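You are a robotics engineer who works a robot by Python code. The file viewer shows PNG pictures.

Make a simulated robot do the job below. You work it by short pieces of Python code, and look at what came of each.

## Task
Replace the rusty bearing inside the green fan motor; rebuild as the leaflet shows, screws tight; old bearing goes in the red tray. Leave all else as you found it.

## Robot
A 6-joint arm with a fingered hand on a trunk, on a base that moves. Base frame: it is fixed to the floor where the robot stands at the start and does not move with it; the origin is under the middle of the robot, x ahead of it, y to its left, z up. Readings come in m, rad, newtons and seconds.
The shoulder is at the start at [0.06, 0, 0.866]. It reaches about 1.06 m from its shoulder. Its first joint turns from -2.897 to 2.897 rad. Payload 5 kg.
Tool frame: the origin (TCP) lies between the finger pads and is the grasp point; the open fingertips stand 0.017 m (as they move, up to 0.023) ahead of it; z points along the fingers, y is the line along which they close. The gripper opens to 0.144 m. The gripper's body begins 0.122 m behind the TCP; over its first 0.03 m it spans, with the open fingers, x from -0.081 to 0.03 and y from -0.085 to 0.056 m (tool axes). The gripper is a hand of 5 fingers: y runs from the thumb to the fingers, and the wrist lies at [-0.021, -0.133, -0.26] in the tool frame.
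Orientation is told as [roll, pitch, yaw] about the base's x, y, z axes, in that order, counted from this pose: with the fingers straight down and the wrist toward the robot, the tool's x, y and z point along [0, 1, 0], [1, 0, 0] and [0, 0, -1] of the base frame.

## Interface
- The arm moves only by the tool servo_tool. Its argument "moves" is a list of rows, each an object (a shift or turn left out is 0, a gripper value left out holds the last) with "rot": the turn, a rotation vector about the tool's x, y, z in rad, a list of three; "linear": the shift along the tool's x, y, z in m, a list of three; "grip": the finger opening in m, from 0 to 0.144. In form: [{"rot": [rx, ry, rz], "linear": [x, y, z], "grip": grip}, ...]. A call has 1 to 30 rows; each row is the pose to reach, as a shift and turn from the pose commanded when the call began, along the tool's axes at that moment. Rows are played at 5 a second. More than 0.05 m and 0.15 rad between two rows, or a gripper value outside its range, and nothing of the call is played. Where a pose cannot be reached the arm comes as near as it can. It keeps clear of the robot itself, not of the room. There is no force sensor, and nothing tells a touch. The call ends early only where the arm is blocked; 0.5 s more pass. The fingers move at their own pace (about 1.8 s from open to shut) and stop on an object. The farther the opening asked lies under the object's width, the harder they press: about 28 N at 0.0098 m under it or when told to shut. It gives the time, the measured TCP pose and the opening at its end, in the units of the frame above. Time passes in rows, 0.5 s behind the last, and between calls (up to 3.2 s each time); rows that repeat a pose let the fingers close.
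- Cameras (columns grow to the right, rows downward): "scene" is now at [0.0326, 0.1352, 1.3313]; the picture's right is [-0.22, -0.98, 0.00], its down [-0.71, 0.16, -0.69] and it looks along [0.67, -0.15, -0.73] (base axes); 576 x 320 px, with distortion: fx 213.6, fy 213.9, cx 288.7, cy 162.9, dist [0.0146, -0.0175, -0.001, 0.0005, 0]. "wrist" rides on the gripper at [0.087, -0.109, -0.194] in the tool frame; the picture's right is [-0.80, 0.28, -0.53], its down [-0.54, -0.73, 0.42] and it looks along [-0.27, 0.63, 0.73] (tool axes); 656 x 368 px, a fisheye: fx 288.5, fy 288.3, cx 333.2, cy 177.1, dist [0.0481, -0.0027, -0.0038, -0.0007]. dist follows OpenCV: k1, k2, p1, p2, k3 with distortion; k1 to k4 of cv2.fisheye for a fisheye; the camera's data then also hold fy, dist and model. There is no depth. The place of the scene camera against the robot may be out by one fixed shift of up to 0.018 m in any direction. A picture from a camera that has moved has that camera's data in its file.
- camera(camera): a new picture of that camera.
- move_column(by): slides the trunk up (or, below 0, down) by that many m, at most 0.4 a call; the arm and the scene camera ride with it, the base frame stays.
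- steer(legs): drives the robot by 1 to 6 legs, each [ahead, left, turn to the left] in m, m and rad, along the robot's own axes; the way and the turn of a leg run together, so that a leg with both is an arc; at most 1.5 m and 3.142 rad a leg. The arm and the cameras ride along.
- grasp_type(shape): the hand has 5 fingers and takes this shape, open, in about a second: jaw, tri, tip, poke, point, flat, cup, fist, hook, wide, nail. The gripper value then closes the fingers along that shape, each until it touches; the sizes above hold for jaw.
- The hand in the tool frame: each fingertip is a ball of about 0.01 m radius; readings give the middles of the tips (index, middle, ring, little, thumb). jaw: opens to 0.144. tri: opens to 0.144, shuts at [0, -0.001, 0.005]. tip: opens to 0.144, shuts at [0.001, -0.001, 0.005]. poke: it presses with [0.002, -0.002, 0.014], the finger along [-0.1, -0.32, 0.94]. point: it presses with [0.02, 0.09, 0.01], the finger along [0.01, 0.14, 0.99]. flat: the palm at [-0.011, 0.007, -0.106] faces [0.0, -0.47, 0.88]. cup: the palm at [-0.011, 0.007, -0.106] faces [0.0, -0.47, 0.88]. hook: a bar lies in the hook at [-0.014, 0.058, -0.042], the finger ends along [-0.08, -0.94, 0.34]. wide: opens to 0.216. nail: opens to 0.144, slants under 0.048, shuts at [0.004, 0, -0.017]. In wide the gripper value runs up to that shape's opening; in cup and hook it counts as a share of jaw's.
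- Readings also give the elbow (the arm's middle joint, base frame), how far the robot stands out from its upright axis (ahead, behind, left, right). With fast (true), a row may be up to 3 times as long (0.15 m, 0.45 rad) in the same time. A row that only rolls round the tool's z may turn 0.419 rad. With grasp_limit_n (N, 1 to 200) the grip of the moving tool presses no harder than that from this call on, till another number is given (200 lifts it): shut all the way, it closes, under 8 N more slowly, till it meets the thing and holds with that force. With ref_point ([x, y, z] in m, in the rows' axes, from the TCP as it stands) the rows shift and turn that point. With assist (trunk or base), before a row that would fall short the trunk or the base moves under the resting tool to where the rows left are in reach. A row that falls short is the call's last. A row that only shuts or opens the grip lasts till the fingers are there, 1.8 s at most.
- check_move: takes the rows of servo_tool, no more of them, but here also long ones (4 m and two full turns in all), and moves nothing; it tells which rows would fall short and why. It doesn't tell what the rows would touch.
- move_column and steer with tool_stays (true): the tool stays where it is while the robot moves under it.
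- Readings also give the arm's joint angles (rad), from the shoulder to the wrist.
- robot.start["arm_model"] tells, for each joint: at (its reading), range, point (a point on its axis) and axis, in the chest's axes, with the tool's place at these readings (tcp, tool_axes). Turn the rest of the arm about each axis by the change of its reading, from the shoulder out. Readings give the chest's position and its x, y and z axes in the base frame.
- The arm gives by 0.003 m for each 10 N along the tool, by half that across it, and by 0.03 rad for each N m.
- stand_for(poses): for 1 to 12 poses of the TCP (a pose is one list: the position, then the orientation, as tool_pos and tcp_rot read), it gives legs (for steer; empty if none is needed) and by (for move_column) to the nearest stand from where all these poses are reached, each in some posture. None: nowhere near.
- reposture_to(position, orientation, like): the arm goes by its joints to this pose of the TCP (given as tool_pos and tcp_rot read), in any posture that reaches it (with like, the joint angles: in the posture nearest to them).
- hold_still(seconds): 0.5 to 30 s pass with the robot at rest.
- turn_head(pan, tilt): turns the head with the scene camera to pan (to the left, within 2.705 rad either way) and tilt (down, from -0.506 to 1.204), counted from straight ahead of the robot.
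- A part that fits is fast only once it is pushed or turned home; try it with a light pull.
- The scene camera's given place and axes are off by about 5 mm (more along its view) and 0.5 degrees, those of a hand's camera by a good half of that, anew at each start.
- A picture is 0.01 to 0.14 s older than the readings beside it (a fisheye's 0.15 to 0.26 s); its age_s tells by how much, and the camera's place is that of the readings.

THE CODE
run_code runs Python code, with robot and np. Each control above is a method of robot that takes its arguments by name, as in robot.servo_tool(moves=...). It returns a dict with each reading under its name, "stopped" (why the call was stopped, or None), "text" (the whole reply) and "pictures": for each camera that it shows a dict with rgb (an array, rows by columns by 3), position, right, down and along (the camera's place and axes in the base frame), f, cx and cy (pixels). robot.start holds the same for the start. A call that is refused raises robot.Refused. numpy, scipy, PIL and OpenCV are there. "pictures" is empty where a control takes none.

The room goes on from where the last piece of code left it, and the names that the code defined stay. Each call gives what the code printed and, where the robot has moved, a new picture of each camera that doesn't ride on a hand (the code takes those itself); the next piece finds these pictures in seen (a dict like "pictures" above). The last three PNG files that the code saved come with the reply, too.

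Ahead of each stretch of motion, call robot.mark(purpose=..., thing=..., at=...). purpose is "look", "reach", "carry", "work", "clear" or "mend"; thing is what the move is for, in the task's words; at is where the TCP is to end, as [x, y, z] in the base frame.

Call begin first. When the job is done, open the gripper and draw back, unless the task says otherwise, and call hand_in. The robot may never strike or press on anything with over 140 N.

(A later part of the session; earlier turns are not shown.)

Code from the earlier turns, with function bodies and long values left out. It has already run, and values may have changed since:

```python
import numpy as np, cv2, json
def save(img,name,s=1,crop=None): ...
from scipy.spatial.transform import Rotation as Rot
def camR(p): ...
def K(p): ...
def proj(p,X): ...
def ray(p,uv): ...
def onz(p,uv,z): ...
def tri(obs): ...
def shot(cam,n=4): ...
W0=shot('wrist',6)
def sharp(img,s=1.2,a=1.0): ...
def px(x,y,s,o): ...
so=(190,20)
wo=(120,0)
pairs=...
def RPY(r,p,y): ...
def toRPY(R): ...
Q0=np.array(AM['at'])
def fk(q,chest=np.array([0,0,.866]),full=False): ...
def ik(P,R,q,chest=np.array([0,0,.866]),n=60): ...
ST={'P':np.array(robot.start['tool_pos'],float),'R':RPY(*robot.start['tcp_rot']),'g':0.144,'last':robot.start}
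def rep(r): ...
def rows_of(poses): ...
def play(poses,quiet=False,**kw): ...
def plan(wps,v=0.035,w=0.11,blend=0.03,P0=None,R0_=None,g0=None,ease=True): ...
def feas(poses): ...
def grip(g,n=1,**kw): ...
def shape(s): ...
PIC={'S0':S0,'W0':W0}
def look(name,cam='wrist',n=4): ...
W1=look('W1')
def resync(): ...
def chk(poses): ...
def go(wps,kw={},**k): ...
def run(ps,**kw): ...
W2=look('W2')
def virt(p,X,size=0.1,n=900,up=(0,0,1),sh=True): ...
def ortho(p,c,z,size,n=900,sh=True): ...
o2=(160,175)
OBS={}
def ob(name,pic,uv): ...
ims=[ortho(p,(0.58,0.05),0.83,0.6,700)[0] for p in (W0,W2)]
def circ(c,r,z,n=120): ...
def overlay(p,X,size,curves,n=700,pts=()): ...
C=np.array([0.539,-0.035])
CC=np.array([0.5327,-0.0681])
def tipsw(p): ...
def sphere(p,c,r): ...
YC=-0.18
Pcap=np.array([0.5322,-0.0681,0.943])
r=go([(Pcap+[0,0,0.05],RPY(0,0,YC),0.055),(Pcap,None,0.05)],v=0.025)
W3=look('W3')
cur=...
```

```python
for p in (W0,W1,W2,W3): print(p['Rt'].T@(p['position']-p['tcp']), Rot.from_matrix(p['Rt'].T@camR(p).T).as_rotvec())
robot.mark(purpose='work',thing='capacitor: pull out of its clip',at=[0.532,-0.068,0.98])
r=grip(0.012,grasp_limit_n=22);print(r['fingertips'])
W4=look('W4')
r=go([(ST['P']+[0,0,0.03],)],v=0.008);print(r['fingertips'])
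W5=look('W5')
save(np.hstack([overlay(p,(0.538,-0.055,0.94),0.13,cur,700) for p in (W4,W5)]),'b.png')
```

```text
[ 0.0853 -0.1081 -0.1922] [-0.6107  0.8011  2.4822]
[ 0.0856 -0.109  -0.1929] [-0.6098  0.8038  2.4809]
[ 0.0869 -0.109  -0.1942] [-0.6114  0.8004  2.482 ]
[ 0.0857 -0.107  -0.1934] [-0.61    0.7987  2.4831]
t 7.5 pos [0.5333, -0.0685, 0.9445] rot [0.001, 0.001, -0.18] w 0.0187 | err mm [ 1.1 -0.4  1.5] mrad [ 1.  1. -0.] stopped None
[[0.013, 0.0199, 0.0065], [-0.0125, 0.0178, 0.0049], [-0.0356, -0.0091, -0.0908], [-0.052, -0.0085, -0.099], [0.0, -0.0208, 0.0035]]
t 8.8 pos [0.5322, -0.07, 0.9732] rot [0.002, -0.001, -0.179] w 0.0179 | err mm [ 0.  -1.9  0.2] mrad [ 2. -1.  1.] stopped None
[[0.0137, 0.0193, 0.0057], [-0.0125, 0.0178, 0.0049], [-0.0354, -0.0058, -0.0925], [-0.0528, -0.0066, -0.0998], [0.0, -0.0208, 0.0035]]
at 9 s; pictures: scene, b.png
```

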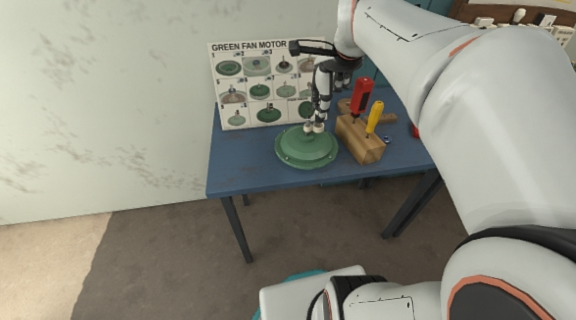

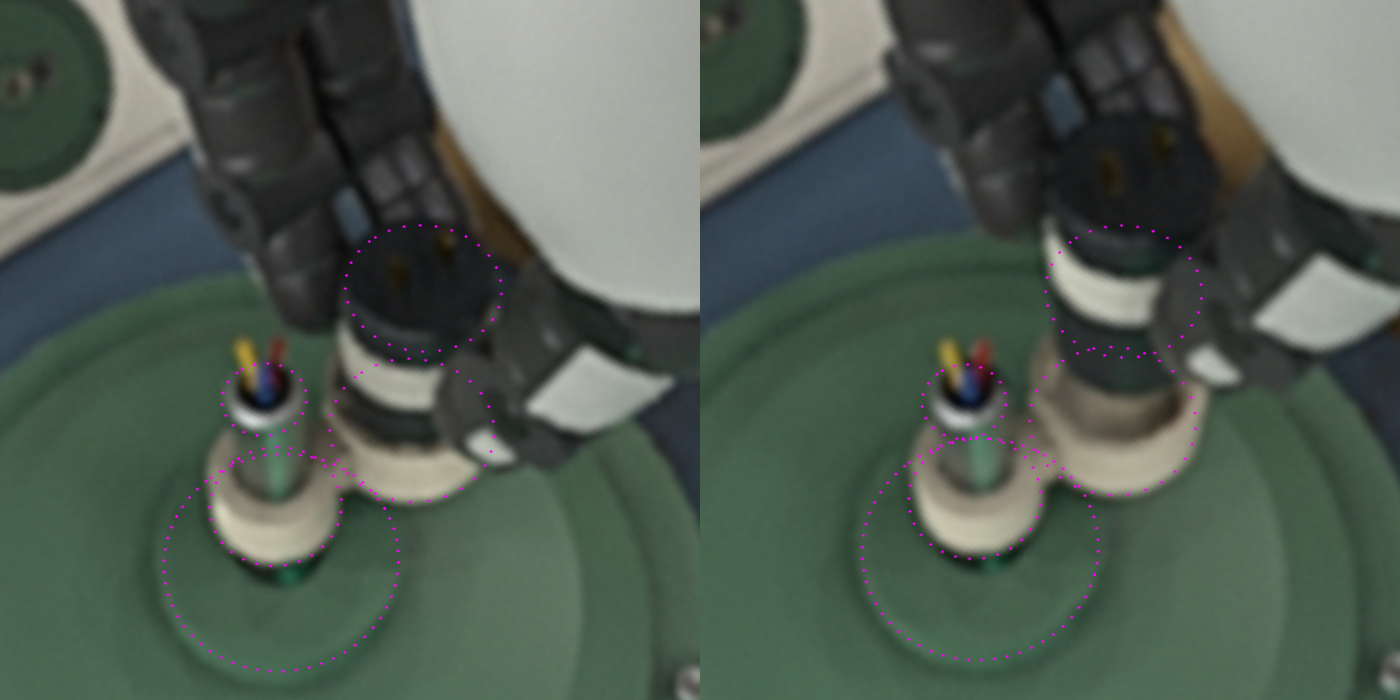

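```python
TC=np.array([0.087,-0.109,-0.194])
RC=Rot.from_rotvec(np.mean([Rot.from_matrix(p['Rt'].T@camR(p).T).as_rotvec() for p in (W0,W1,W2,W3,W4,W5)],0)).as_matrix()
def tcp_from(p):
    R=camR(p).T@RC.T;return p['position']-R@TC,R
for n in ['W0','W1','W2','W3','W4','W5']:
    P,R=tcp_from(PIC[n]);print(n,P,toRPY(R),PIC[n]['tcp'])
def gray(im): return im.astype(np.float32)@np.array([1.0,0,-1.0],np.float32)
def patchshift(pa,pb,c,z,size=0.06,n=120):
    a=gray(ortho(pa,c,z,size,n,False)[0]);b=gray(ortho(pb,c,z,size*1.5,int(n*1.5),False)[0])
    a=cv2.GaussianBlur(a,(0,0),2)-cv2.GaussianBlur(a,(0,0),14);b=cv2.GaussianBlur(b,(0,0),2)-cv2.GaussianBlur(b,(0,0),14)
    m=cv2.matchTemplate(b,a,cv2.TM_CCOEFF_NORMED);_,mx,_,(x,y)=cv2.minMaxLoc(m)
    if not(0<x<m.shape[1]-1 and 0<y<m.shape[0]-1): return None,0
    dx=(m[y,x-1]-m[y,x+1])/(2*(m[y,x-1]-2*m[y,x]+m[y,x+1]));dy=(m[y-1,x]-m[y+1,x])/(2*(m[y-1,x]-2*m[y,x]+m[y+1,x]))
    s=size/n;return np.array([c[0]-(y+dy-n/4)*s,c[1]-(x+dx-n/4)*s,z]),mx
for c in [(0.68,0.19),(0.5,0.17),(0.47,0.24),(0.63,0.14),(0.55,0.22)]:
    o=[(W2,proj(W2,[*c,0.8])[0])];sc=[]
    for p in (W0,W1,W3,W5):
        X,m=patchshift(W2,p,c,0.8);sc.append(round(m,2))
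        if m>.6:o.append((p,proj(p,X)[0]))
    print(c,sc,*(tri(o) if len(o)>1 else ''))
cu=[circ(CC,0.0135,z,60) for z in (0.982,0.934)]+[circ(CC,0.0175,0.918),circ(CC,0.0175,0.902)]
save(overlay(W5,(0.535,-0.06,0.945),0.09,cu,900),'b.png')
```

```text
W0 [ 0.3723 -0.2298  1.0177] [ 0.     -0.0002 -0.001 ] [ 0.3714 -0.2281  1.0195]
W1 [ 0.381  -0.1984  1.0299] [-0.0003  0.      0.0003] [ 0.3805 -0.1973  1.0309]
W2 [ 0.5112 -0.0588  1.0578] [-0.0017  0.0021 -0.001 ] [ 0.5112 -0.0586  1.0576]
W3 [ 0.5344 -0.0695  0.9438] [ 0.0032  0.0027 -0.1803] [ 0.533  -0.068   0.9446]
W4 [ 0.5348 -0.0701  0.9438] [ 0.0029  0.002  -0.1804] [ 0.5333 -0.0685  0.9445]
W5 [ 0.5341 -0.0714  0.9744] [-0.     -0.0017 -0.1796] [ 0.5322 -0.07    0.9732]
(0.68, 0.19) [0.93, 0.94, 0.96, 0.96] [0.6814 0.1907 0.7977] [array([0., 0.]), array([-0.5, -0.3]), array([0.6, 0.5]), array([ 0.2, -0.1]), array([-0.4, -0.1])]
(0.5, 0.17) [0.96, 0.97, 0.96, 0.96] [0.5002 0.1698 0.7999] [array([ 0.2, -0. ]), array([-0.7, -0.2]), array([0.7, 0.4]), array([0.1, 0. ]), array([-0.3, -0.2])]
(0.47, 0.24) [0.94, 0.95, 0.52, 0.67] [0.47   0.2397 0.7999] [array([0.1, 0.1]), array([-0.7, -0.2]), array([0.7, 0.4]), array([-0.3, -0.3])]
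(0.63, 0.14) [0.88, 0.9, 0.9, 0.9] [0.6307 0.1402 0.7987] [array([0.1, 0. ]), array([-0.5, -0.3]), array([0.5, 0.4]), array([ 0.3, -0.1]), array([-0.4, -0.1])]
(0.55, 0.22) [0.54, 0.53, 0.66, 0.68] [0.5505 0.2211 0.7968] [array([-0.1,  0.3]), array([ 0.2, -0.3]), array([-0.1, -0.2])]
at 9 s; pictures: b.png
```

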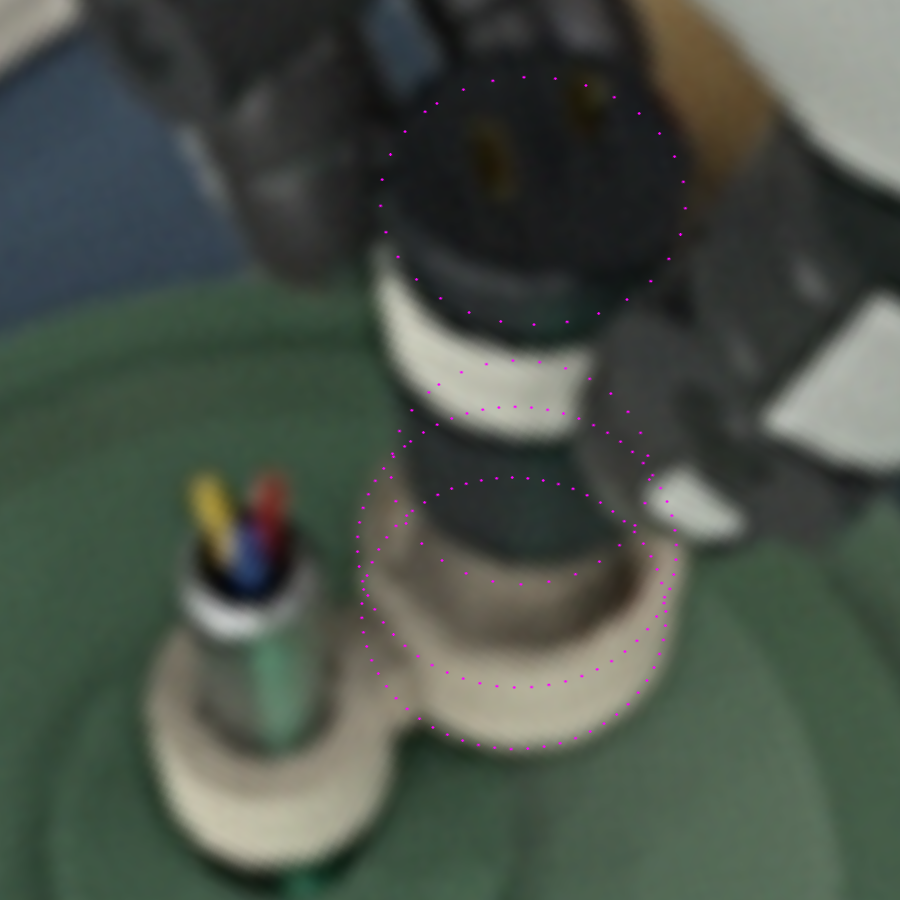

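```python
PcapT=np.array([0.466,0.237,0.8355]);YCT=-0.5
robot.mark(purpose='carry',thing='capacitor to the table',at=list(map(float,PcapT)))
r=go([((0.5322,-0.068,1.015),),((0.505,0.06,1.015),RPY(0,0,-0.4)),((0.466,0.237,0.92),RPY(0,0,YCT)),(PcapT+[0,0,0.012],)],blend=0.04)
W6=look('W6')
save(sharp(W6['rgb']),'a.png',2.2)
save(overlay(W6,ST['P']-[0,0,0.015],0.1,[circ(ST['P'],0.0135,ST['P'][2]-0.0365,60),circ(ST['P'],0.0135,ST['P'][2]+0.01,60)],900),'b.png')
```

```text
t 12.1 pos [0.4666, 0.2364, 0.85] rot [0.001, 0.004, -0.494] w 0.0177 | err mm [ 0.6 -0.6  2.5] mrad [3. 3. 6.] stopped None
at 12 s; pictures: scene, a.png, b.png
```

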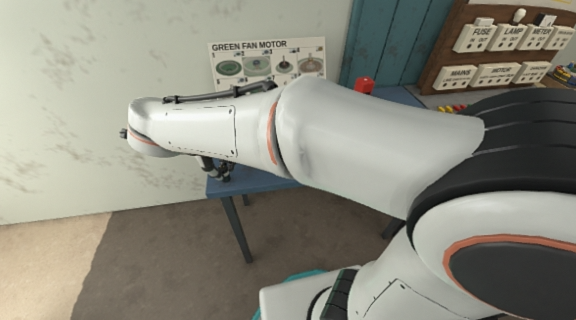

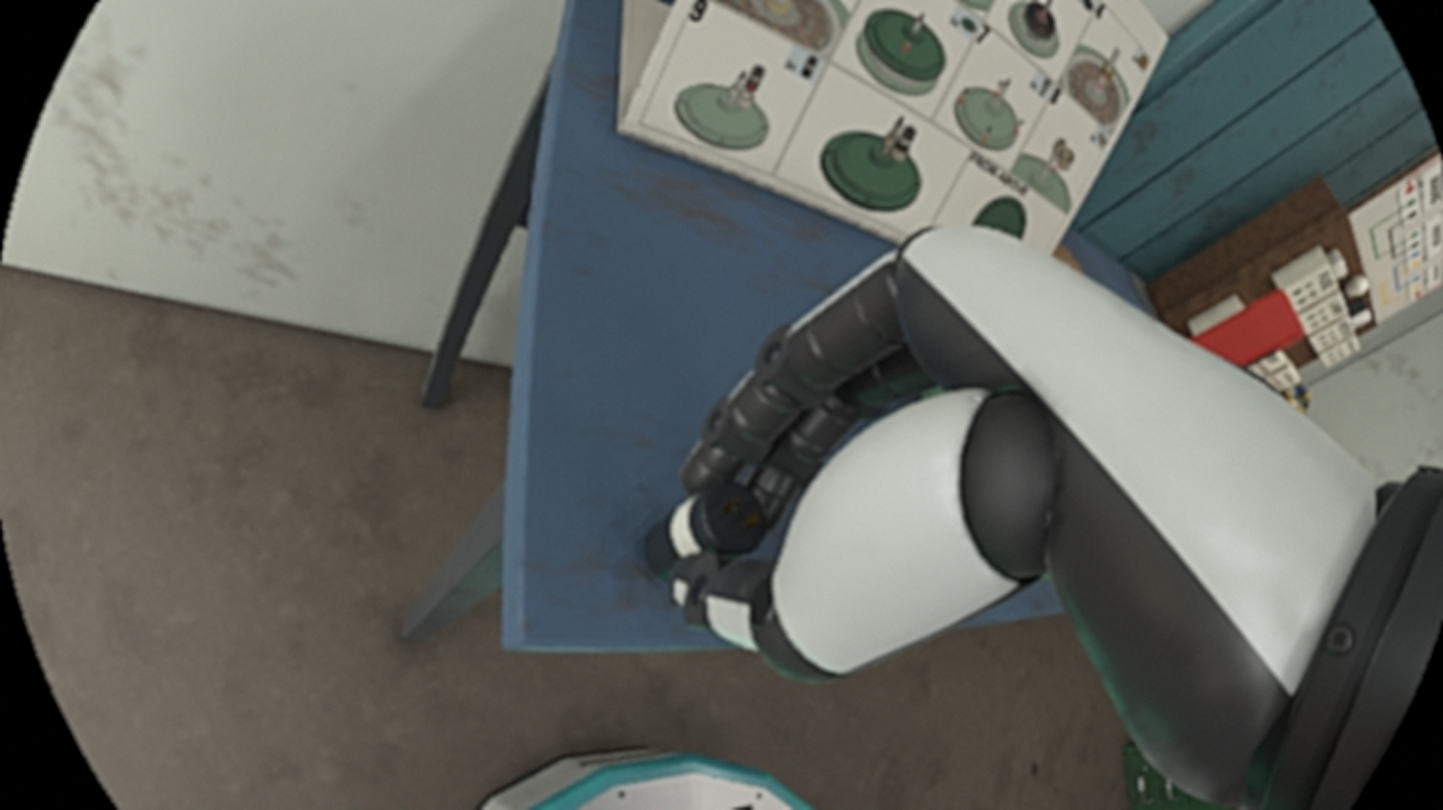

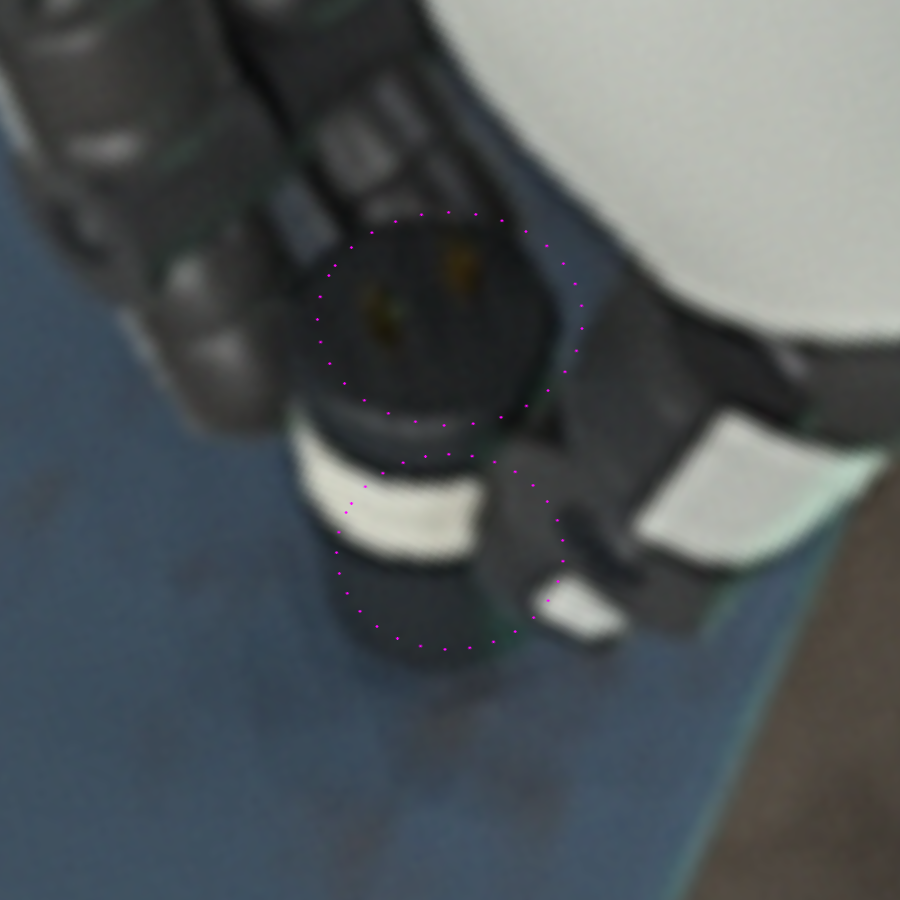

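```python
def inhand(p):
    q=dict(p);q['position']=TC.copy();q['right'],q['down'],q['along']=RC.T;return q
def atpose(p,P,R):
    q=dict(p);q['position']=P+R@TC;q['right'],q['down'],q['along']=(R@RC).T;return q
PcapT[2]=0.834
r=go([(PcapT,)],v=0.007)
robot.mark(purpose='clear',thing='capacitor',at=[0.466,0.237,0.9])
r=grip(0.05)
W7=look('W7')
robot.mark(purpose='reach',thing='capacitor clip on the shaft',at=[0.536,-0.05,0.99])
r=go([((0.466,0.237,0.93),),((0.505,0.06,1.0),RPY(0,0,-0.4),0.056),((0.533,-0.066,1.0),RPY(0,0,YC))],blend=0.04)
W8=look('W8')
save(overlay(W7,PcapT-[0,0,0.015],0.1,[circ(PcapT,0.0135,0.8,60),circ(PcapT,0.0135,0.847,60)],700),'a.png')
cur=[circ(C,0.0075,0.944,40),circ(C,0.0135,0.902,60),circ(C,0.0135,0.917,60),circ(CC,0.0175,0.922,60),circ(CC,0.0175,0.902,60)]
save(np.hstack([overlay(W8,(0.536,-0.052,0.915),0.09,cu_,700) for cu_ in ([],cur)]),'b.png')
```

```text
t 13.2 pos [0.4678, 0.2369, 0.8397] rot [0.006, 0.001, -0.494] w 0.0185 | err mm [ 1.8 -0.1  5.7] mrad [ 6. -2.  6.] stopped None
t 14.9 pos [0.4664, 0.2359, 0.8352] rot [0.004, 0.002, -0.496] w 0.0513 | err mm [ 0.4 -1.1  1.2] mrad [ 4. -0.  4.] stopped None
t 18.6 pos [0.5339, -0.066, 1.0] rot [0.0, -0.002, -0.179] w 0.0565 | err mm [0.9 0.  0. ] mrad [-0. -2.  1.] stopped None
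at 19 s; pictures: scene, a.png, b.png
```

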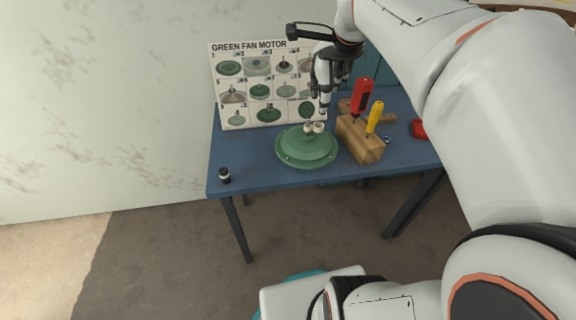

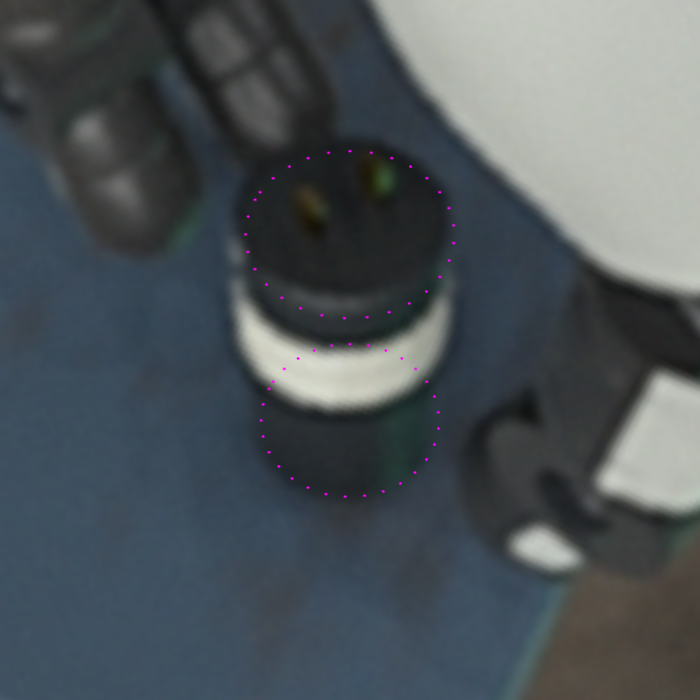

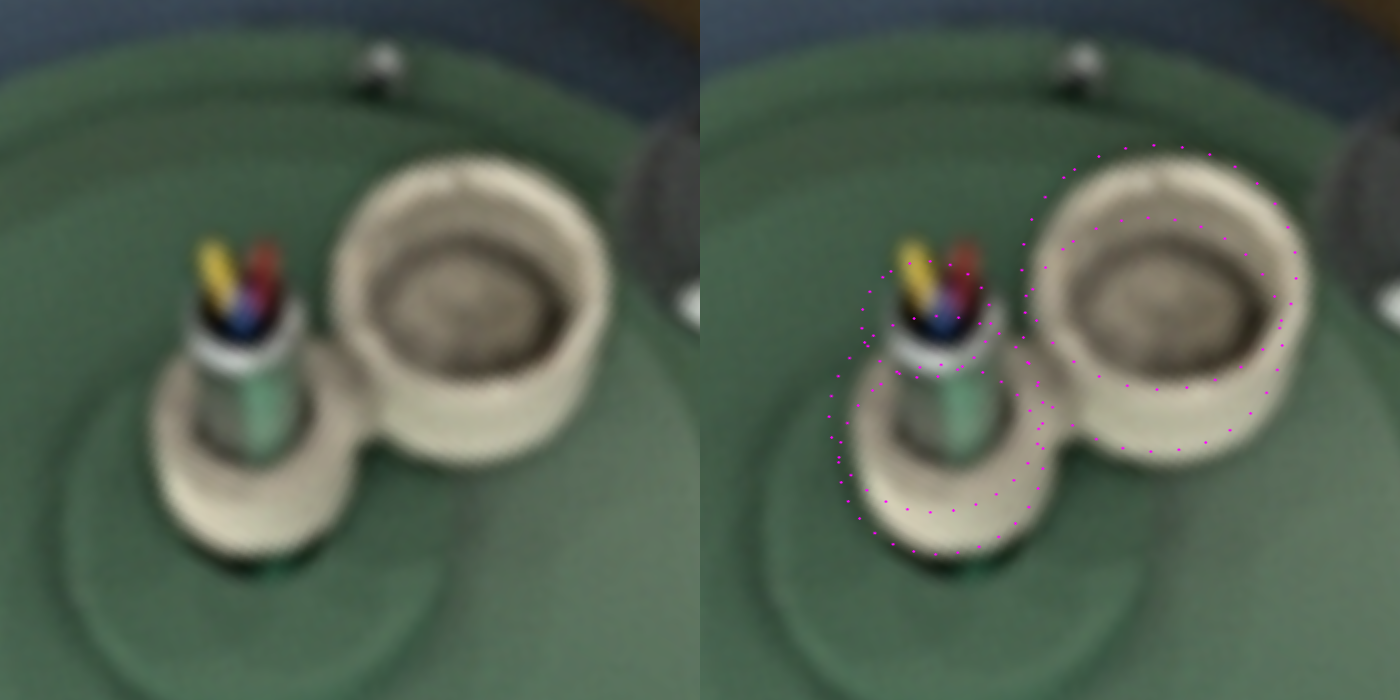

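```python
from scipy.optimize import least_squares
from scipy.sparse import lil_matrix
cmds={'W0':((0.3715,-0.229,1.0194),0),'W2':((0.5112,-0.0586,1.0576),0),'W3':(Pcap,YC),'W4':(Pcap,YC),'W5':(Pcap+[0,0,.03],YC),'W6':((0.466,0.237,0.8475),YCT),'W7':(PcapT,YCT),'W8':((0.533,-0.066,1.0),YC)}
for n,p in PIC.items():
    if n[0]=='W':
        p['raw']=tcp_from(p)
        if n in cmds: p['cmd']=(np.array(cmds[n][0]),RPY(0,0,cmds[n][1]))
_look=look
def look(name,cam='wrist',n=4):
    p=_look(name,cam,n)
    if cam=='wrist': p['raw']=tcp_from(p);p['cmd']=(ST['P'].copy(),ST['R'].copy());p['q']=np.array(ST['last']['joint angles'])
    return p
ob('leafTR','W3',px(1027,68,2.2,(0,0)));ob('leafTR','W1',px(886,31,2.2,(0,0)));ob('leafTR','W6',px(1168,38,2.2,(0,0)))
LTR=tri([(PIC[n],uv) for n,uv in OBS['leafTR'].items()]);print(LTR)
LBL=np.array([0.7285,0.2515,0.799]);LBR=np.array([0.7021,-0.1741,0.803]);LBL[2]=LBR[2]=0.801
lu=(LBR-LBL)/np.linalg.norm(LBR-LBL);lv=LTR[0]-LBR;lv-=lu*(lv@lu);LH=np.linalg.norm(lv);lv/=LH;print(LH,lv)
HM=np.zeros((368,656),np.uint8)
cv2.fillPoly(HM,[(np.array([(905,225),(1000,215),(1443,440),(1443,810),(590,810),(600,690),(640,590),(660,450),(720,330),(790,280)])/2.2).astype(np.int32)],1)
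yy,xx=np.mgrid[:368,:656];HM[np.hypot(xx-333,yy-177)>315]=1
def pimg(p,X,u,v,size,n):
    t=(np.arange(n)-(n-1)/2)/n*size;U,V=np.meshgrid(t,t)
    uv=proj(p,(X+U[...,None]*u+V[...,None]*v).reshape(-1,3)).reshape(n,n,2).astype(np.float32)
    im=cv2.remap(p['rgb'].astype(np.float32),uv[...,0],uv[...,1],cv2.INTER_CUBIC)
    m=cv2.remap(HM,uv[...,0],uv[...,1],cv2.INTER_NEAREST,borderValue=1,borderMode=cv2.BORDER_CONSTANT)
    return im,m
def feat(im,kind):
    g=(im[...,0]-im[...,2])/(im.mean(2)+5) if kind=='t' else np.log(im.mean(2)+20)
    return cv2.GaussianBlur(g,(0,0),1.3)-cv2.GaussianBlur(g,(0,0),8)
def match(pt,p,rng=8):
    n=48;s=pt['size']/n
    b,m=pimg(p,pt['X'],pt['u'],pt['v'],s*(n+2*rng),n+2*rng)
    if m[rng:-rng,rng:-rng].any(): return None,0
    mm=cv2.matchTemplate(feat(b,pt['kind']),pt['T'],cv2.TM_CCOEFF_NORMED);_,mx,_,(x,y)=cv2.minMaxLoc(mm)
    if not(0<x<mm.shape[1]-1 and 0<y<mm.shape[0]-1): return None,0
    g=np.array([mm[y,x+1]-mm[y,x-1],mm[y+1,x]-mm[y-1,x]])/2
    hxy=(mm[y+1,x+1]+mm[y-1,x-1]-mm[y+1,x-1]-mm[y-1,x+1])/4
    H=np.array([[mm[y,x+1]+mm[y,x-1]-2*mm[y,x],hxy],[hxy,mm[y+1,x]+mm[y-1,x]-2*mm[y,x]]])
    ev=np.linalg.eigvalsh(-H)
    if ev[0]<0.15*ev[1]: return None,0
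    d=-np.linalg.solve(H,g)
    return proj(p,pt['X']+(x+d[0]-rng)*s*pt['u']+(y+d[1]-rng)*s*pt['v'])[0],mx
PATCH=[]
def addpatch(p,X,u,v,size,kind,thr):
    n=48;a,m=pimg(p,np.array(X,float),np.array(u,float),np.array(v,float),size*64/48,64)
    if m[8:-8,8:-8].any(): return
    T=feat(a,kind)[8:-8,8:-8]
    if T.std()<thr: return
    PATCH.append({'X':np.array(X,float),'u':np.array(u,float),'v':np.array(v,float),'size':size,'kind':kind,'T':np.ascontiguousarray(T),'obs':{}})
for a in np.arange(0.04,0.41,0.04):
    for b in np.arange(0.035,0.27,0.04):
        n0=len(PATCH)
        for p in (W3,W8,W2):
            if len(PATCH)==n0: addpatch(p,LBL+a*lu+b*lv,lu,-lv,0.05,'l',0.04)
for c in [(0.68,0.19),(0.685,0.225),(0.68,0.155),(0.5,0.17),(0.51,0.2),(0.49,0.14),(0.63,0.14),(0.63,0.11),(0.66,0.08),(0.67,0.03),(0.46,0.17),(0.55,0.14),(0.46,0.1)]:
    addpatch(W2,(*c,0.8),(0,-1,0),(-1,0,0),0.05,'t',0.004)
def matchall(n,thr=0.85):
    k=0
    for pt in PATCH:
        uv,m=match(pt,PIC[n]);pt['obs'].pop(n,None)
        if m>thr: pt['obs'][n]=uv;k+=1
    return k
print(len(PATCH),{n:matchall(n) for n in PIC if n[0]=='W'})
```

```text
(array([ 0.8555, -0.1798,  1.0637]), [array([-0.4,  0.2]), array([-0. ,  0.3]), array([ 0.3, -0.4])])
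0.3042418942596297 [ 0.5035 -0.0312  0.8635]
code17:28: RuntimeWarning: invalid value encountered in log
  g=(im[...,0]-im[...,2])/(im.mean(2)+5) if kind=='t' else np.log(im.mean(2)+20)
61 {'W0': 22, 'W1': 31, 'W2': 46, 'W3': 37, 'W4': 36, 'W5': 42, 'W6': 24, 'W7': 23, 'W8': 47}
at 19 s; pictures: none, as the robot has not moved
```

```python
def feat(im,kind):
    im=np.clip(im,0,255)
    g=(im[...,0]-im[...,2])/(im.mean(2)+5) if kind=='t' else np.log(im.mean(2)+20)
    return cv2.GaussianBlur(g,(0,0),1.3)-cv2.GaussianBlur(g,(0,0),8)
TC0=TC.copy();RC0=RC.copy();HE=np.zeros(7);F0=(288.5,288.3)
def prior(p):
    Ps=[p['raw'][0],p['tcp']];Rs=[p['raw'][1],p['Rt']]
    return np.mean(Ps,0),Rot.from_matrix(np.array(Rs)).mean().as_matrix()
def setcam(p,P,R,he):
    Rc=Rot.from_rotvec(he[3:6]).as_matrix()@RC0
    p['position']=P+R@(TC0+he[:3]);p['right'],p['down'],p['along']=(R@Rc).T;p['f']=F0[0]*(1+he[6]);p['fy']=F0[1]*(1+he[6])
PTS={}
def BA(names=None,verbose=True):
    global HE,TC,RC
    names=names or [n for n in PIC if n[0]=='W' and PIC[n].get('use',True)]
    items=[(pt,{n:uv for n,uv in pt['obs'].items() if n in names},0.12) for pt in PATCH]
    items=[it for it in items if len(it[1])>=3]
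    for k,o in OBS.items():
        o={n:uv for n,uv in o.items() if n in names}
        if len(o)>=2 and k in USE:
            PTS.setdefault(k,{'X':tri([(PIC[n],uv) for n,uv in o.items()])[0],'kind':'m'});items.append((PTS[k],o,0.35))
    pri=[prior(PIC[n]) for n in names];N=len(names);M=len(items)
    per=[[(j,it[1][n],it[2]) for j,it in enumerate(items) if n in it[1]] for n in names]
    idx=[np.array([a[0] for a in l],int) for l in per];uvs=[np.array([a[1] for a in l]).reshape(-1,2) for l in per];sg=[np.array([a[2] for a in l]) for l in per]
    tj=np.array([j for j,it in enumerate(items) if it[0]['kind']=='t'],int)
    x0=np.r_[HE,0.8,np.concatenate([PIC[n].get('d',np.zeros(6)) for n in names]),np.concatenate([it[0]['X'] for it in items])]
    def pose(i,x):
        d=x[8+6*i:14+6*i];return pri[i][0]+d[:3],Rot.from_rotvec(d[3:]).as_matrix()@pri[i][1]
    def res(x):
        X=x[8+6*N:].reshape(-1,3);out=[x[:7]/[.002,.002,.003,.005,.005,.005,.002],(x[8:8+6*N].reshape(-1,6)/[.0008,.0008,.0008,.002,.002,.002]).ravel(),(X[tj,2]-x[7])/0.0002]
        for i,n in enumerate(names):
            if len(idx[i])==0: continue
            q={'model':'fisheye','dist':W0['dist'],'cx':W0['cx'],'cy':W0['cy']};setcam(q,*pose(i,x),x[:7])
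            out.append(((proj(q,X[idx[i]])-uvs[i])/sg[i][:,None]).ravel())
        return np.concatenate(out)
    nr=len(res(x0));S=lil_matrix((nr,len(x0)),dtype=int)
    for k in range(7): S[k,k]=1
    for k in range(6*N): S[7+k,8+k]=1
    r0=7+6*N
    for j in tj: S[r0,7]=1;S[r0,8+6*N+3*j+2]=1;r0+=1
    for i in range(N):
        for j in idx[i]:
            S[r0:r0+2,:7]=1;S[r0:r0+2,8+6*i:14+6*i]=1;S[r0:r0+2,8+6*N+3*j:11+6*N+3*j]=1;r0+=2
    from scipy.optimize._numdiff import approx_derivative,group_columns
    S=S.tocsr();gr=group_columns(S);x=x0.copy()
    import scipy.sparse as sp
    for it in range(8):
        r=res(x);J=approx_derivative(res,x,method='2-point',abs_step=1e-7,sparsity=(S,gr),f0=r)
        w=np.ones(nr);k0=7+6*N+len(tj);w[k0:]=1/(1+(r[k0:]/2)**2)
        Hs=(J.T@sp.diags(w)@J).toarray();x-=np.linalg.solve(Hs+np.eye(len(x))*1e-3,J.T@(w*r))
    r=res(x);cov=np.sqrt(np.diag(np.linalg.inv(Hs)))
    HE=x[:7].copy();TC=TC0+HE[:3];RC=Rot.from_rotvec(HE[3:6]).as_matrix()@RC0
    for i,n in enumerate(names):
        p=PIC[n];p['d']=x[8+6*i:14+6*i].copy();p['pose']=pose(i,x);setcam(p,*p['pose'],HE)
        if verbose and 'cmd' in p: print(n,len(idx[i]),'d',np.round(p['d']*1000,1),'vs cmd',np.round((p['pose'][0]-p['cmd'][0])*1000,1),np.round(Rot.from_matrix(p['pose'][1]@p['cmd'][1].T).as_rotvec()*1000,1))
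    for j,it in enumerate(items): it[0]['X']=x[8+6*N+3*j:11+6*N+3*j].copy()
    print('HE mm/mrad',np.round(HE*1000,2),'+-',np.round(cov[:7]*1000,2),'table',round(x[7],4),'+-',round(cov[7],4),'median res',np.median(np.abs(r[k0:])))
def inhand(p):
    q=dict(p);setcam(q,np.zeros(3),np.eye(3),HE);return q
USE=set()
BA()
print({n:matchall(n) for n in PIC if n[0]=='W'})
BA()
SC={'A':(0.482,0.0439),'B':(0.4596,-0.0919),'C':(0.596,-0.114),'D':(0.6189,0.022)}
save(np.vstack([np.hstack([ortho(PIC[n],c,0.842,0.024,200)[0] for n in ('W0','W1','W2','W3','W5','W8')]) for c in SC.values()]),'a.png')
```

```text
W0 22 d [-0.6  0.1  0.2  0.6 -0.5  1. ] vs cmd [-0.2  0.2 -0.6] [ 0.6 -0.6 -0. ]
W2 34 d [-0.1  0.6  0.  -2.4  1.4  0.6] vs cmd [-0.1  0.5  0.2] [-3.8  3.5 -0.4]
W3 37 d [ 0.1 -1.1  0.5  1.7  2.   0.1] vs cmd [ 1.6 -1.7  1.8] [ 5.1  3.3 -0.1]
W4 36 d [ 0.  -0.5 -1.   1.  -0.2 -0.2] vs cmd [ 1.9 -1.8  0.1] [ 3.2  0.9 -0.3]
W5 42 d [ 0.2  0.3 -0.6  0.8 -0.9 -0.7] vs cmd [ 1.2 -2.3  0.2] [ 1.5 -2.3 -0. ]
W6 24 d [ 0.  -0.6  0.7 -1.6 -0.6 -0.8] vs cmd [ 1.1 -0.7  2.4] [1.9 2.2 4.4]
W7 23 d [-0.3  0.5 -0.1  0.7  0.3  0.1] vs cmd [ 0.3 -0.7  1. ] [4.5 1.1 4.5]
W8 42 d [ 0.4  0.8  0.5  0.6 -1.6  0.3] vs cmd [1.6 0.2 0.2] [-0.3 -5.1 -0.2]
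HE mm/mrad [ 0.1   1.06 -0.08 -2.27 -1.85 -0.11 -0.34] +- [1.69 1.74 3.   1.89 2.03 2.14 1.56] table 0.8017 +- 0.0031 median res 0.22445315225591383
{'W0': 23, 'W1': 32, 'W2': 46, 'W3': 37, 'W4': 37, 'W5': 44, 'W6': 24, 'W7': 24, 'W8': 46}
W0 23 d [-0.6  0.1  0.2  0.7 -0.5  1.1] vs cmd [-0.2  0.1 -0.6] [ 0.7 -0.5  0.1]
W2 35 d [-0.   0.6  0.  -2.3  1.6  0.6] vs cmd [-0.1  0.4  0.2] [-3.6  3.6 -0.4]
W3 37 d [ 0.1 -1.1  0.6  1.6  2.   0. ] vs cmd [ 1.6 -1.7  1.8] [ 5.   3.3 -0.1]
W4 37 d [ 0.  -0.5 -1.   0.9 -0.3 -0.2] vs cmd [ 1.9 -1.8  0.1] [ 3.1  0.8 -0.4]
W5 44 d [ 0.2  0.3 -0.6  0.6 -1.1 -0.8] vs cmd [ 1.1 -2.3  0.2] [ 1.4 -2.6 -0.1]
W6 24 d [ 0.  -0.6  0.7 -1.4 -0.6 -0.9] vs cmd [ 1.1 -0.7  2.5] [2.  2.2 4.3]
W7 24 d [-0.3  0.5 -0.1  0.7  0.   0.2] vs cmd [ 0.3 -0.7  1. ] [4.6 0.8 4.6]
W8 42 d [ 0.5  0.8  0.5  0.7 -1.4  0.3] vs cmd [1.6 0.1 0.2] [-0.2 -4.9 -0.2]
HE mm/mrad [ 0.01  0.97 -0.07 -2.44 -1.88  0.04 -0.51] +- [1.69 1.74 3.   1.89 2.03 2.14 1.56] table 0.8017 +- 0.0031 median res 0.20417103019294558
at 19 s; pictures: a.png
```

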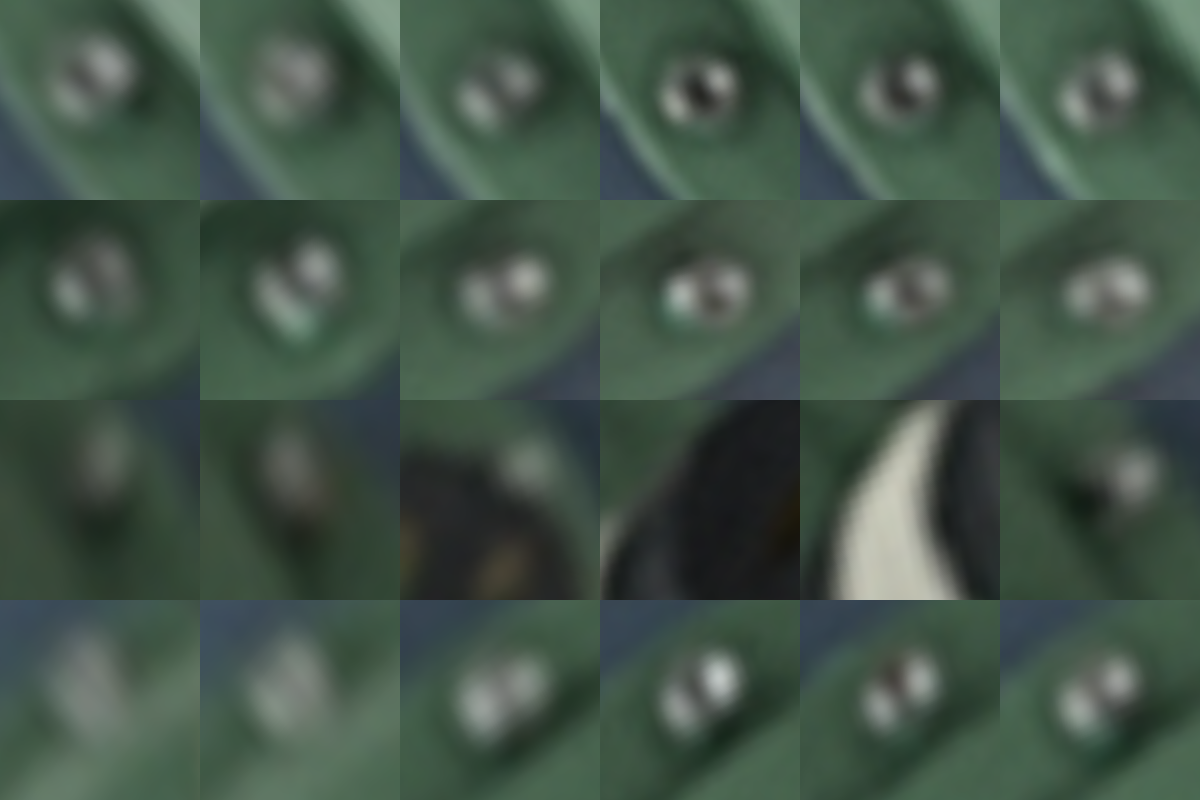

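```python
def obo(name,n,c,z,size,N,xy): ob(name,n,proj(PIC[n],ortho(PIC[n],c,z,size,8)[1](0,0)*0+np.array([c[0]-(xy[1]-(N-1)/2)/N*size,c[1]-(xy[0]-(N-1)/2)/N*size,z]))[0])
for k,l in {'A':[(92,77),(92,80),(97,92),(100,92),(99,92),(100,92)],'D':[(87,92),(92,92),(102,95),(102,88),(100,89),(99,90)],'B':[(93,83),(98,87),(104,90),(108,92),(108,90),(107,92)]}.items():
    for n,xy in zip(('W0','W1','W2','W3','W5','W8'),l): obo('screw'+k,n,SC[k],0.842,0.024,200,xy)
SX={}
for k in 'ABD':
    SX[k],e=tri([(PIC[n],uv) for n,uv in OBS['screw'+k].items() if n[0]=='W']);print(k,SX[k],np.abs(e).max())
C=(SX['B']+SX['D'])[:2]/2;print(C,[np.linalg.norm(SX[k][:2]-C) for k in 'ABD'],[np.degrees(np.arctan2(*(SX[k][:2]-C)[::-1])) for k in 'ABD'])
CC=C+np.array([-0.0060,-0.0328])
cur=[circ(C,0.006,0.946,40),circ(C,0.0125,0.902,60),circ(C,0.0125,0.923,60),circ(CC,0.0172,0.923,60),circ(CC,0.0172,0.902,60),circ(C,0.028,0.877)]
save(np.hstack([overlay(PIC[n],(0.536,-0.047,0.915),0.09,cur,500) for n in ('W0','W3','W8')]),'b.png')
```

```text
A [0.4826 0.0438 0.8448] 0.4
B [ 0.4603 -0.0918  0.8444] 0.2
D [0.6186 0.0221 0.844 ] 0.5
[ 0.5395 -0.0348] [np.float64(0.09698584802794767), np.float64(0.09749052195377228), np.float64(0.09749052195377228)] [np.float64(125.86724419932175), np.float64(-144.2541249918823), np.float64(35.74587500811771)]
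at 19 s; pictures: b.png
```

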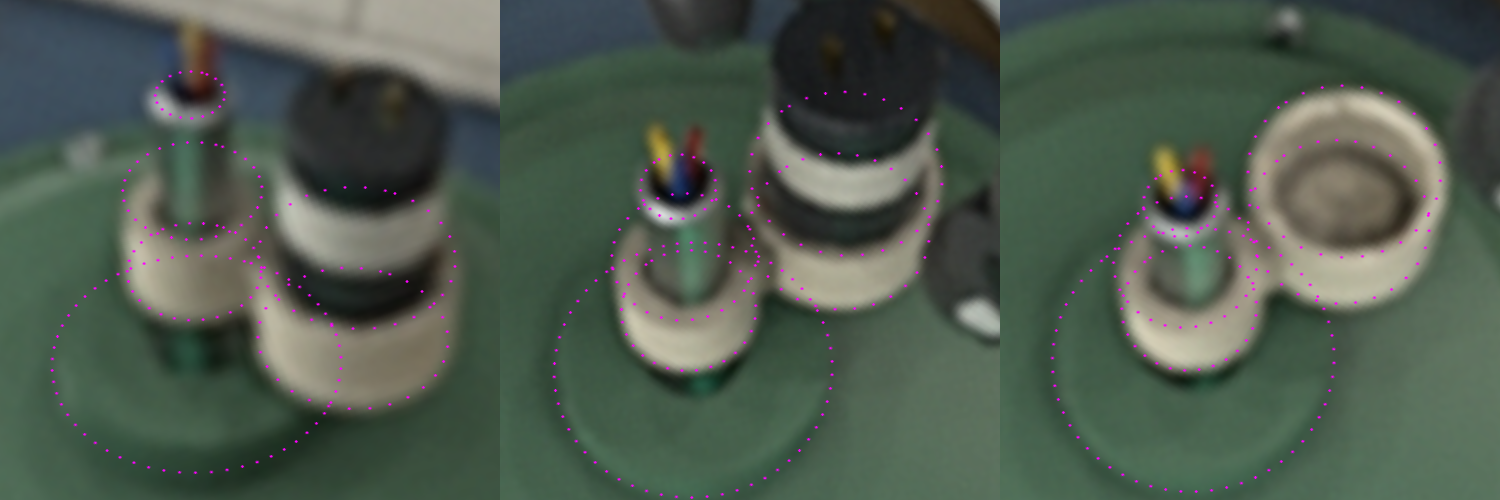

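```python
Pclip=np.array([0.5378,-0.0342,0.9195]);YK=0.0
robot.mark(purpose='reach',thing='capacitor clip on the shaft',at=list(map(float,Pclip)))
r=go([((0.5378,-0.0342,0.975),RPY(0,0,YK),0.05),(Pclip,None,0.046)],v=0.02,blend=0.02)
def loc(name,n=4,verbose=True):
    """picture, with its pose refined on the map"""
    p=look(name,'wrist',n);P0,Rr=prior(p);setcam(p,P0,Rr,HE);p['pose']=(P0,Rr)
    for rnd in range(2):
        matchall(name)
        X=np.array([pt['X'] for pt in PATCH if name in pt['obs']]).reshape(-1,3);uv=np.array([pt['obs'][name] for pt in PATCH if name in pt['obs']]).reshape(-1,2)
        if len(X)<3: break
        def res(d):
            setcam(p,P0+d[:3],Rot.from_rotvec(d[3:]).as_matrix()@Rr,HE)
            return np.r_[d/[.0008,.0008,.0008,.002,.002,.002],((proj(p,X)-uv)/0.15).ravel()]
        s=least_squares(res,np.zeros(6),x_scale=1e-3,loss='soft_l1',f_scale=2);res(s.x);p['d']=s.x
        p['pose']=(P0+s.x[:3],Rot.from_rotvec(s.x[3:]).as_matrix()@Rr)
    if verbose: print(name,len(X),'pose',p['pose'][0],toRPY(p['pose'][1]),'vs cmd',np.round((p['pose'][0]-ST['P'])*1000,1),np.round(Rot.from_matrix(p['pose'][1]@ST['R'].T).as_rotvec()*1000,1))
    return p
def tipsw(p): return p['pose'][0]+p['tips']@p['pose'][1].T
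W9=loc('W9')
save(overlay(W9,(0.538,-0.04,0.92),0.12,cur+[sphere(W9,c,.01) for c in tipsw(W9)],900),'b.png')
```

```text
t 20.2 pos [0.5395, -0.0341, 0.9212] rot [0.003, -0.002, -0.003] w 0.0475 | err mm [1.7 0.1 1.7] mrad [ 3. -2. -3.] stopped None
W9 34 pose [ 0.5387 -0.0344  0.9215] [ 0.0045  0.002  -0.0027] vs cmd [ 0.9 -0.2  2. ] [ 4.5  2.  -2.7]
at 20 s; pictures: scene, b.png
```

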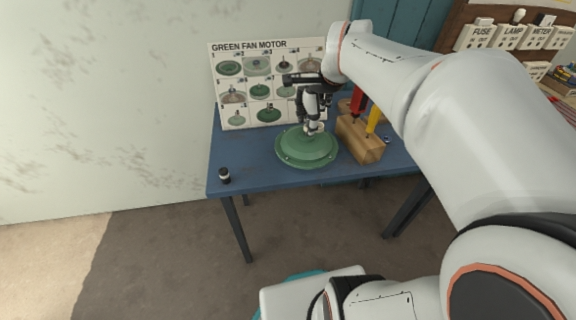

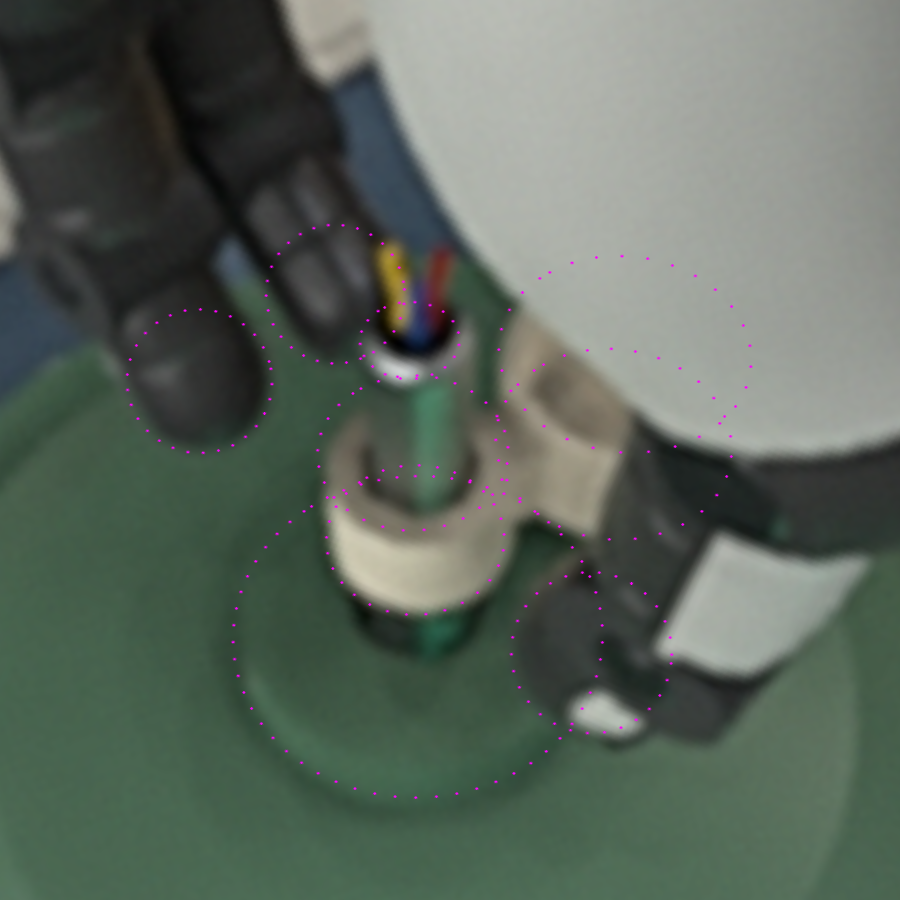

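```python
Pclip=np.array([0.5378,-0.0342,0.9172])
robot.mark(purpose='work',thing='capacitor clip: slide off the shaft',at=[0.538,-0.034,0.99])
r=play([(Pclip,ST['R'],0.04),(Pclip,ST['R'],0.008)],grasp_limit_n=20);print(r['fingertips'])
W10=loc('W10')
r=go([(ST['P']+[0,0,0.02],)],v=0.007);print(r['fingertips'])
W11=loc('W11')
save(np.hstack([overlay(p,(0.538,-0.04,0.93),0.1,cur[:1],700) for p in (W10,W11)]),'b.png')
```

```text
t 22.4 pos [0.5386, -0.0353, 0.9185] rot [0.003, -0.002, -0.003] w 0.0189 | err mm [ 0.8 -1.1  1.3] mrad [ 3. -2. -3.] stopped None
[[0.0121, 0.0165, 0.0049], [-0.0127, 0.0182, 0.0035], [-0.0349, -0.0075, -0.092], [-0.0519, -0.0082, -0.0992], [0.0002, -0.0177, 0.0032]]
W10 33 pose [ 0.5391 -0.0344  0.9178] [ 0.0042 -0.0009 -0.0022] vs cmd [ 1.3 -0.2  0.6] [ 4.2 -0.9 -2.2]
t 23.8 pos [0.5385, -0.0347, 0.9379] rot [0.003, -0.002, -0.003] w 0.0173 | err mm [ 0.7 -0.5  0.7] mrad [ 3. -2. -3.] stopped None
[[0.0121, 0.0165, 0.0049], [-0.0126, 0.0176, 0.005], [-0.0363, -0.0059, -0.0932], [-0.0537, -0.0079, -0.0996], [0.0003, -0.0173, 0.0029]]
W11 35 pose [ 0.5385 -0.0349  0.9376] [ 0.0043 -0.0005 -0.0031] vs cmd [ 0.7 -0.7  0.4] [ 4.3 -0.5 -3.1]
at 24 s; pictures: scene, b.png
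```

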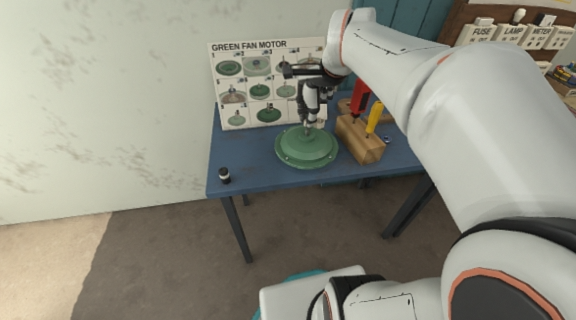

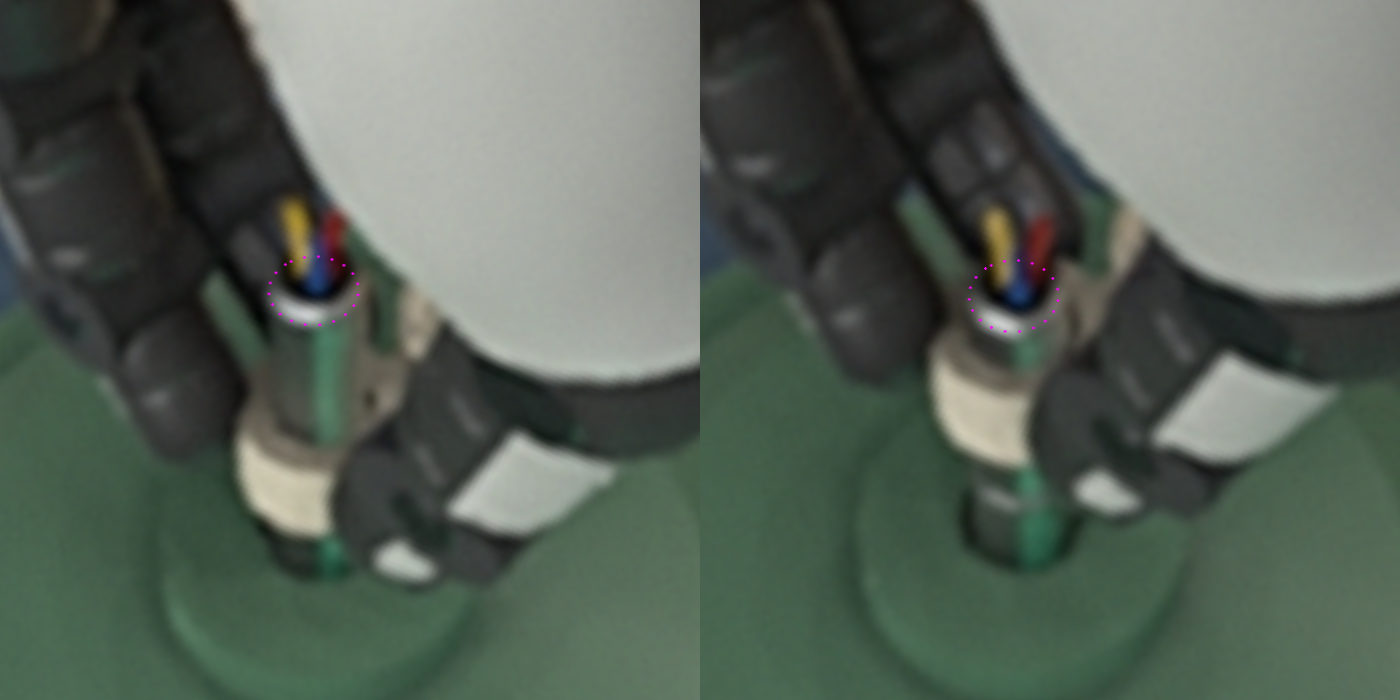

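```python
PclipT=np.array([0.470,0.140,0.8165]);YKT=-0.6
robot.mark(purpose='carry',thing='capacitor clip to the table',at=list(map(float,PclipT)))
ps=plan([(np.array([0.5378,-0.0342,0.975]),)],v=0.015,ease=False)
ps+=plan([((0.5378,-0.0342,1.0),),((0.51,0.06,0.99),RPY(0,0,-0.4)),((0.47,0.14,0.89),RPY(0,0,YKT)),(PclipT+[0,0,0.01],)],blend=0.035,P0=ps[-1][0],v=0.03)
r=run(ps)
W12=loc('W12')
q=inhand(W12)
def circt(c,r,z,n=60): return circ(c,r,z,n)
save(overlay(W12,ST['P']-[0,0,0.01],0.1,[circ(W12['pose'][0],0.0125,W12['pose'][0][2]-0.0158,60)],900),'b.png')
```

```text
t 27.5 pos [0.4699, 0.1399, 0.8276] rot [0.002, 0.005, -0.596] w 0.0178 | err mm [-0.1 -0.1  1.1] mrad [4. 3. 4.] stopped None
W12 14 pose [0.4703 0.1387 0.8277] [ 0.002   0.0021 -0.5983] vs cmd [ 0.3 -1.3  1.2] [2.9 0.6 1.7]
at 27 s; pictures: scene, b.png
```

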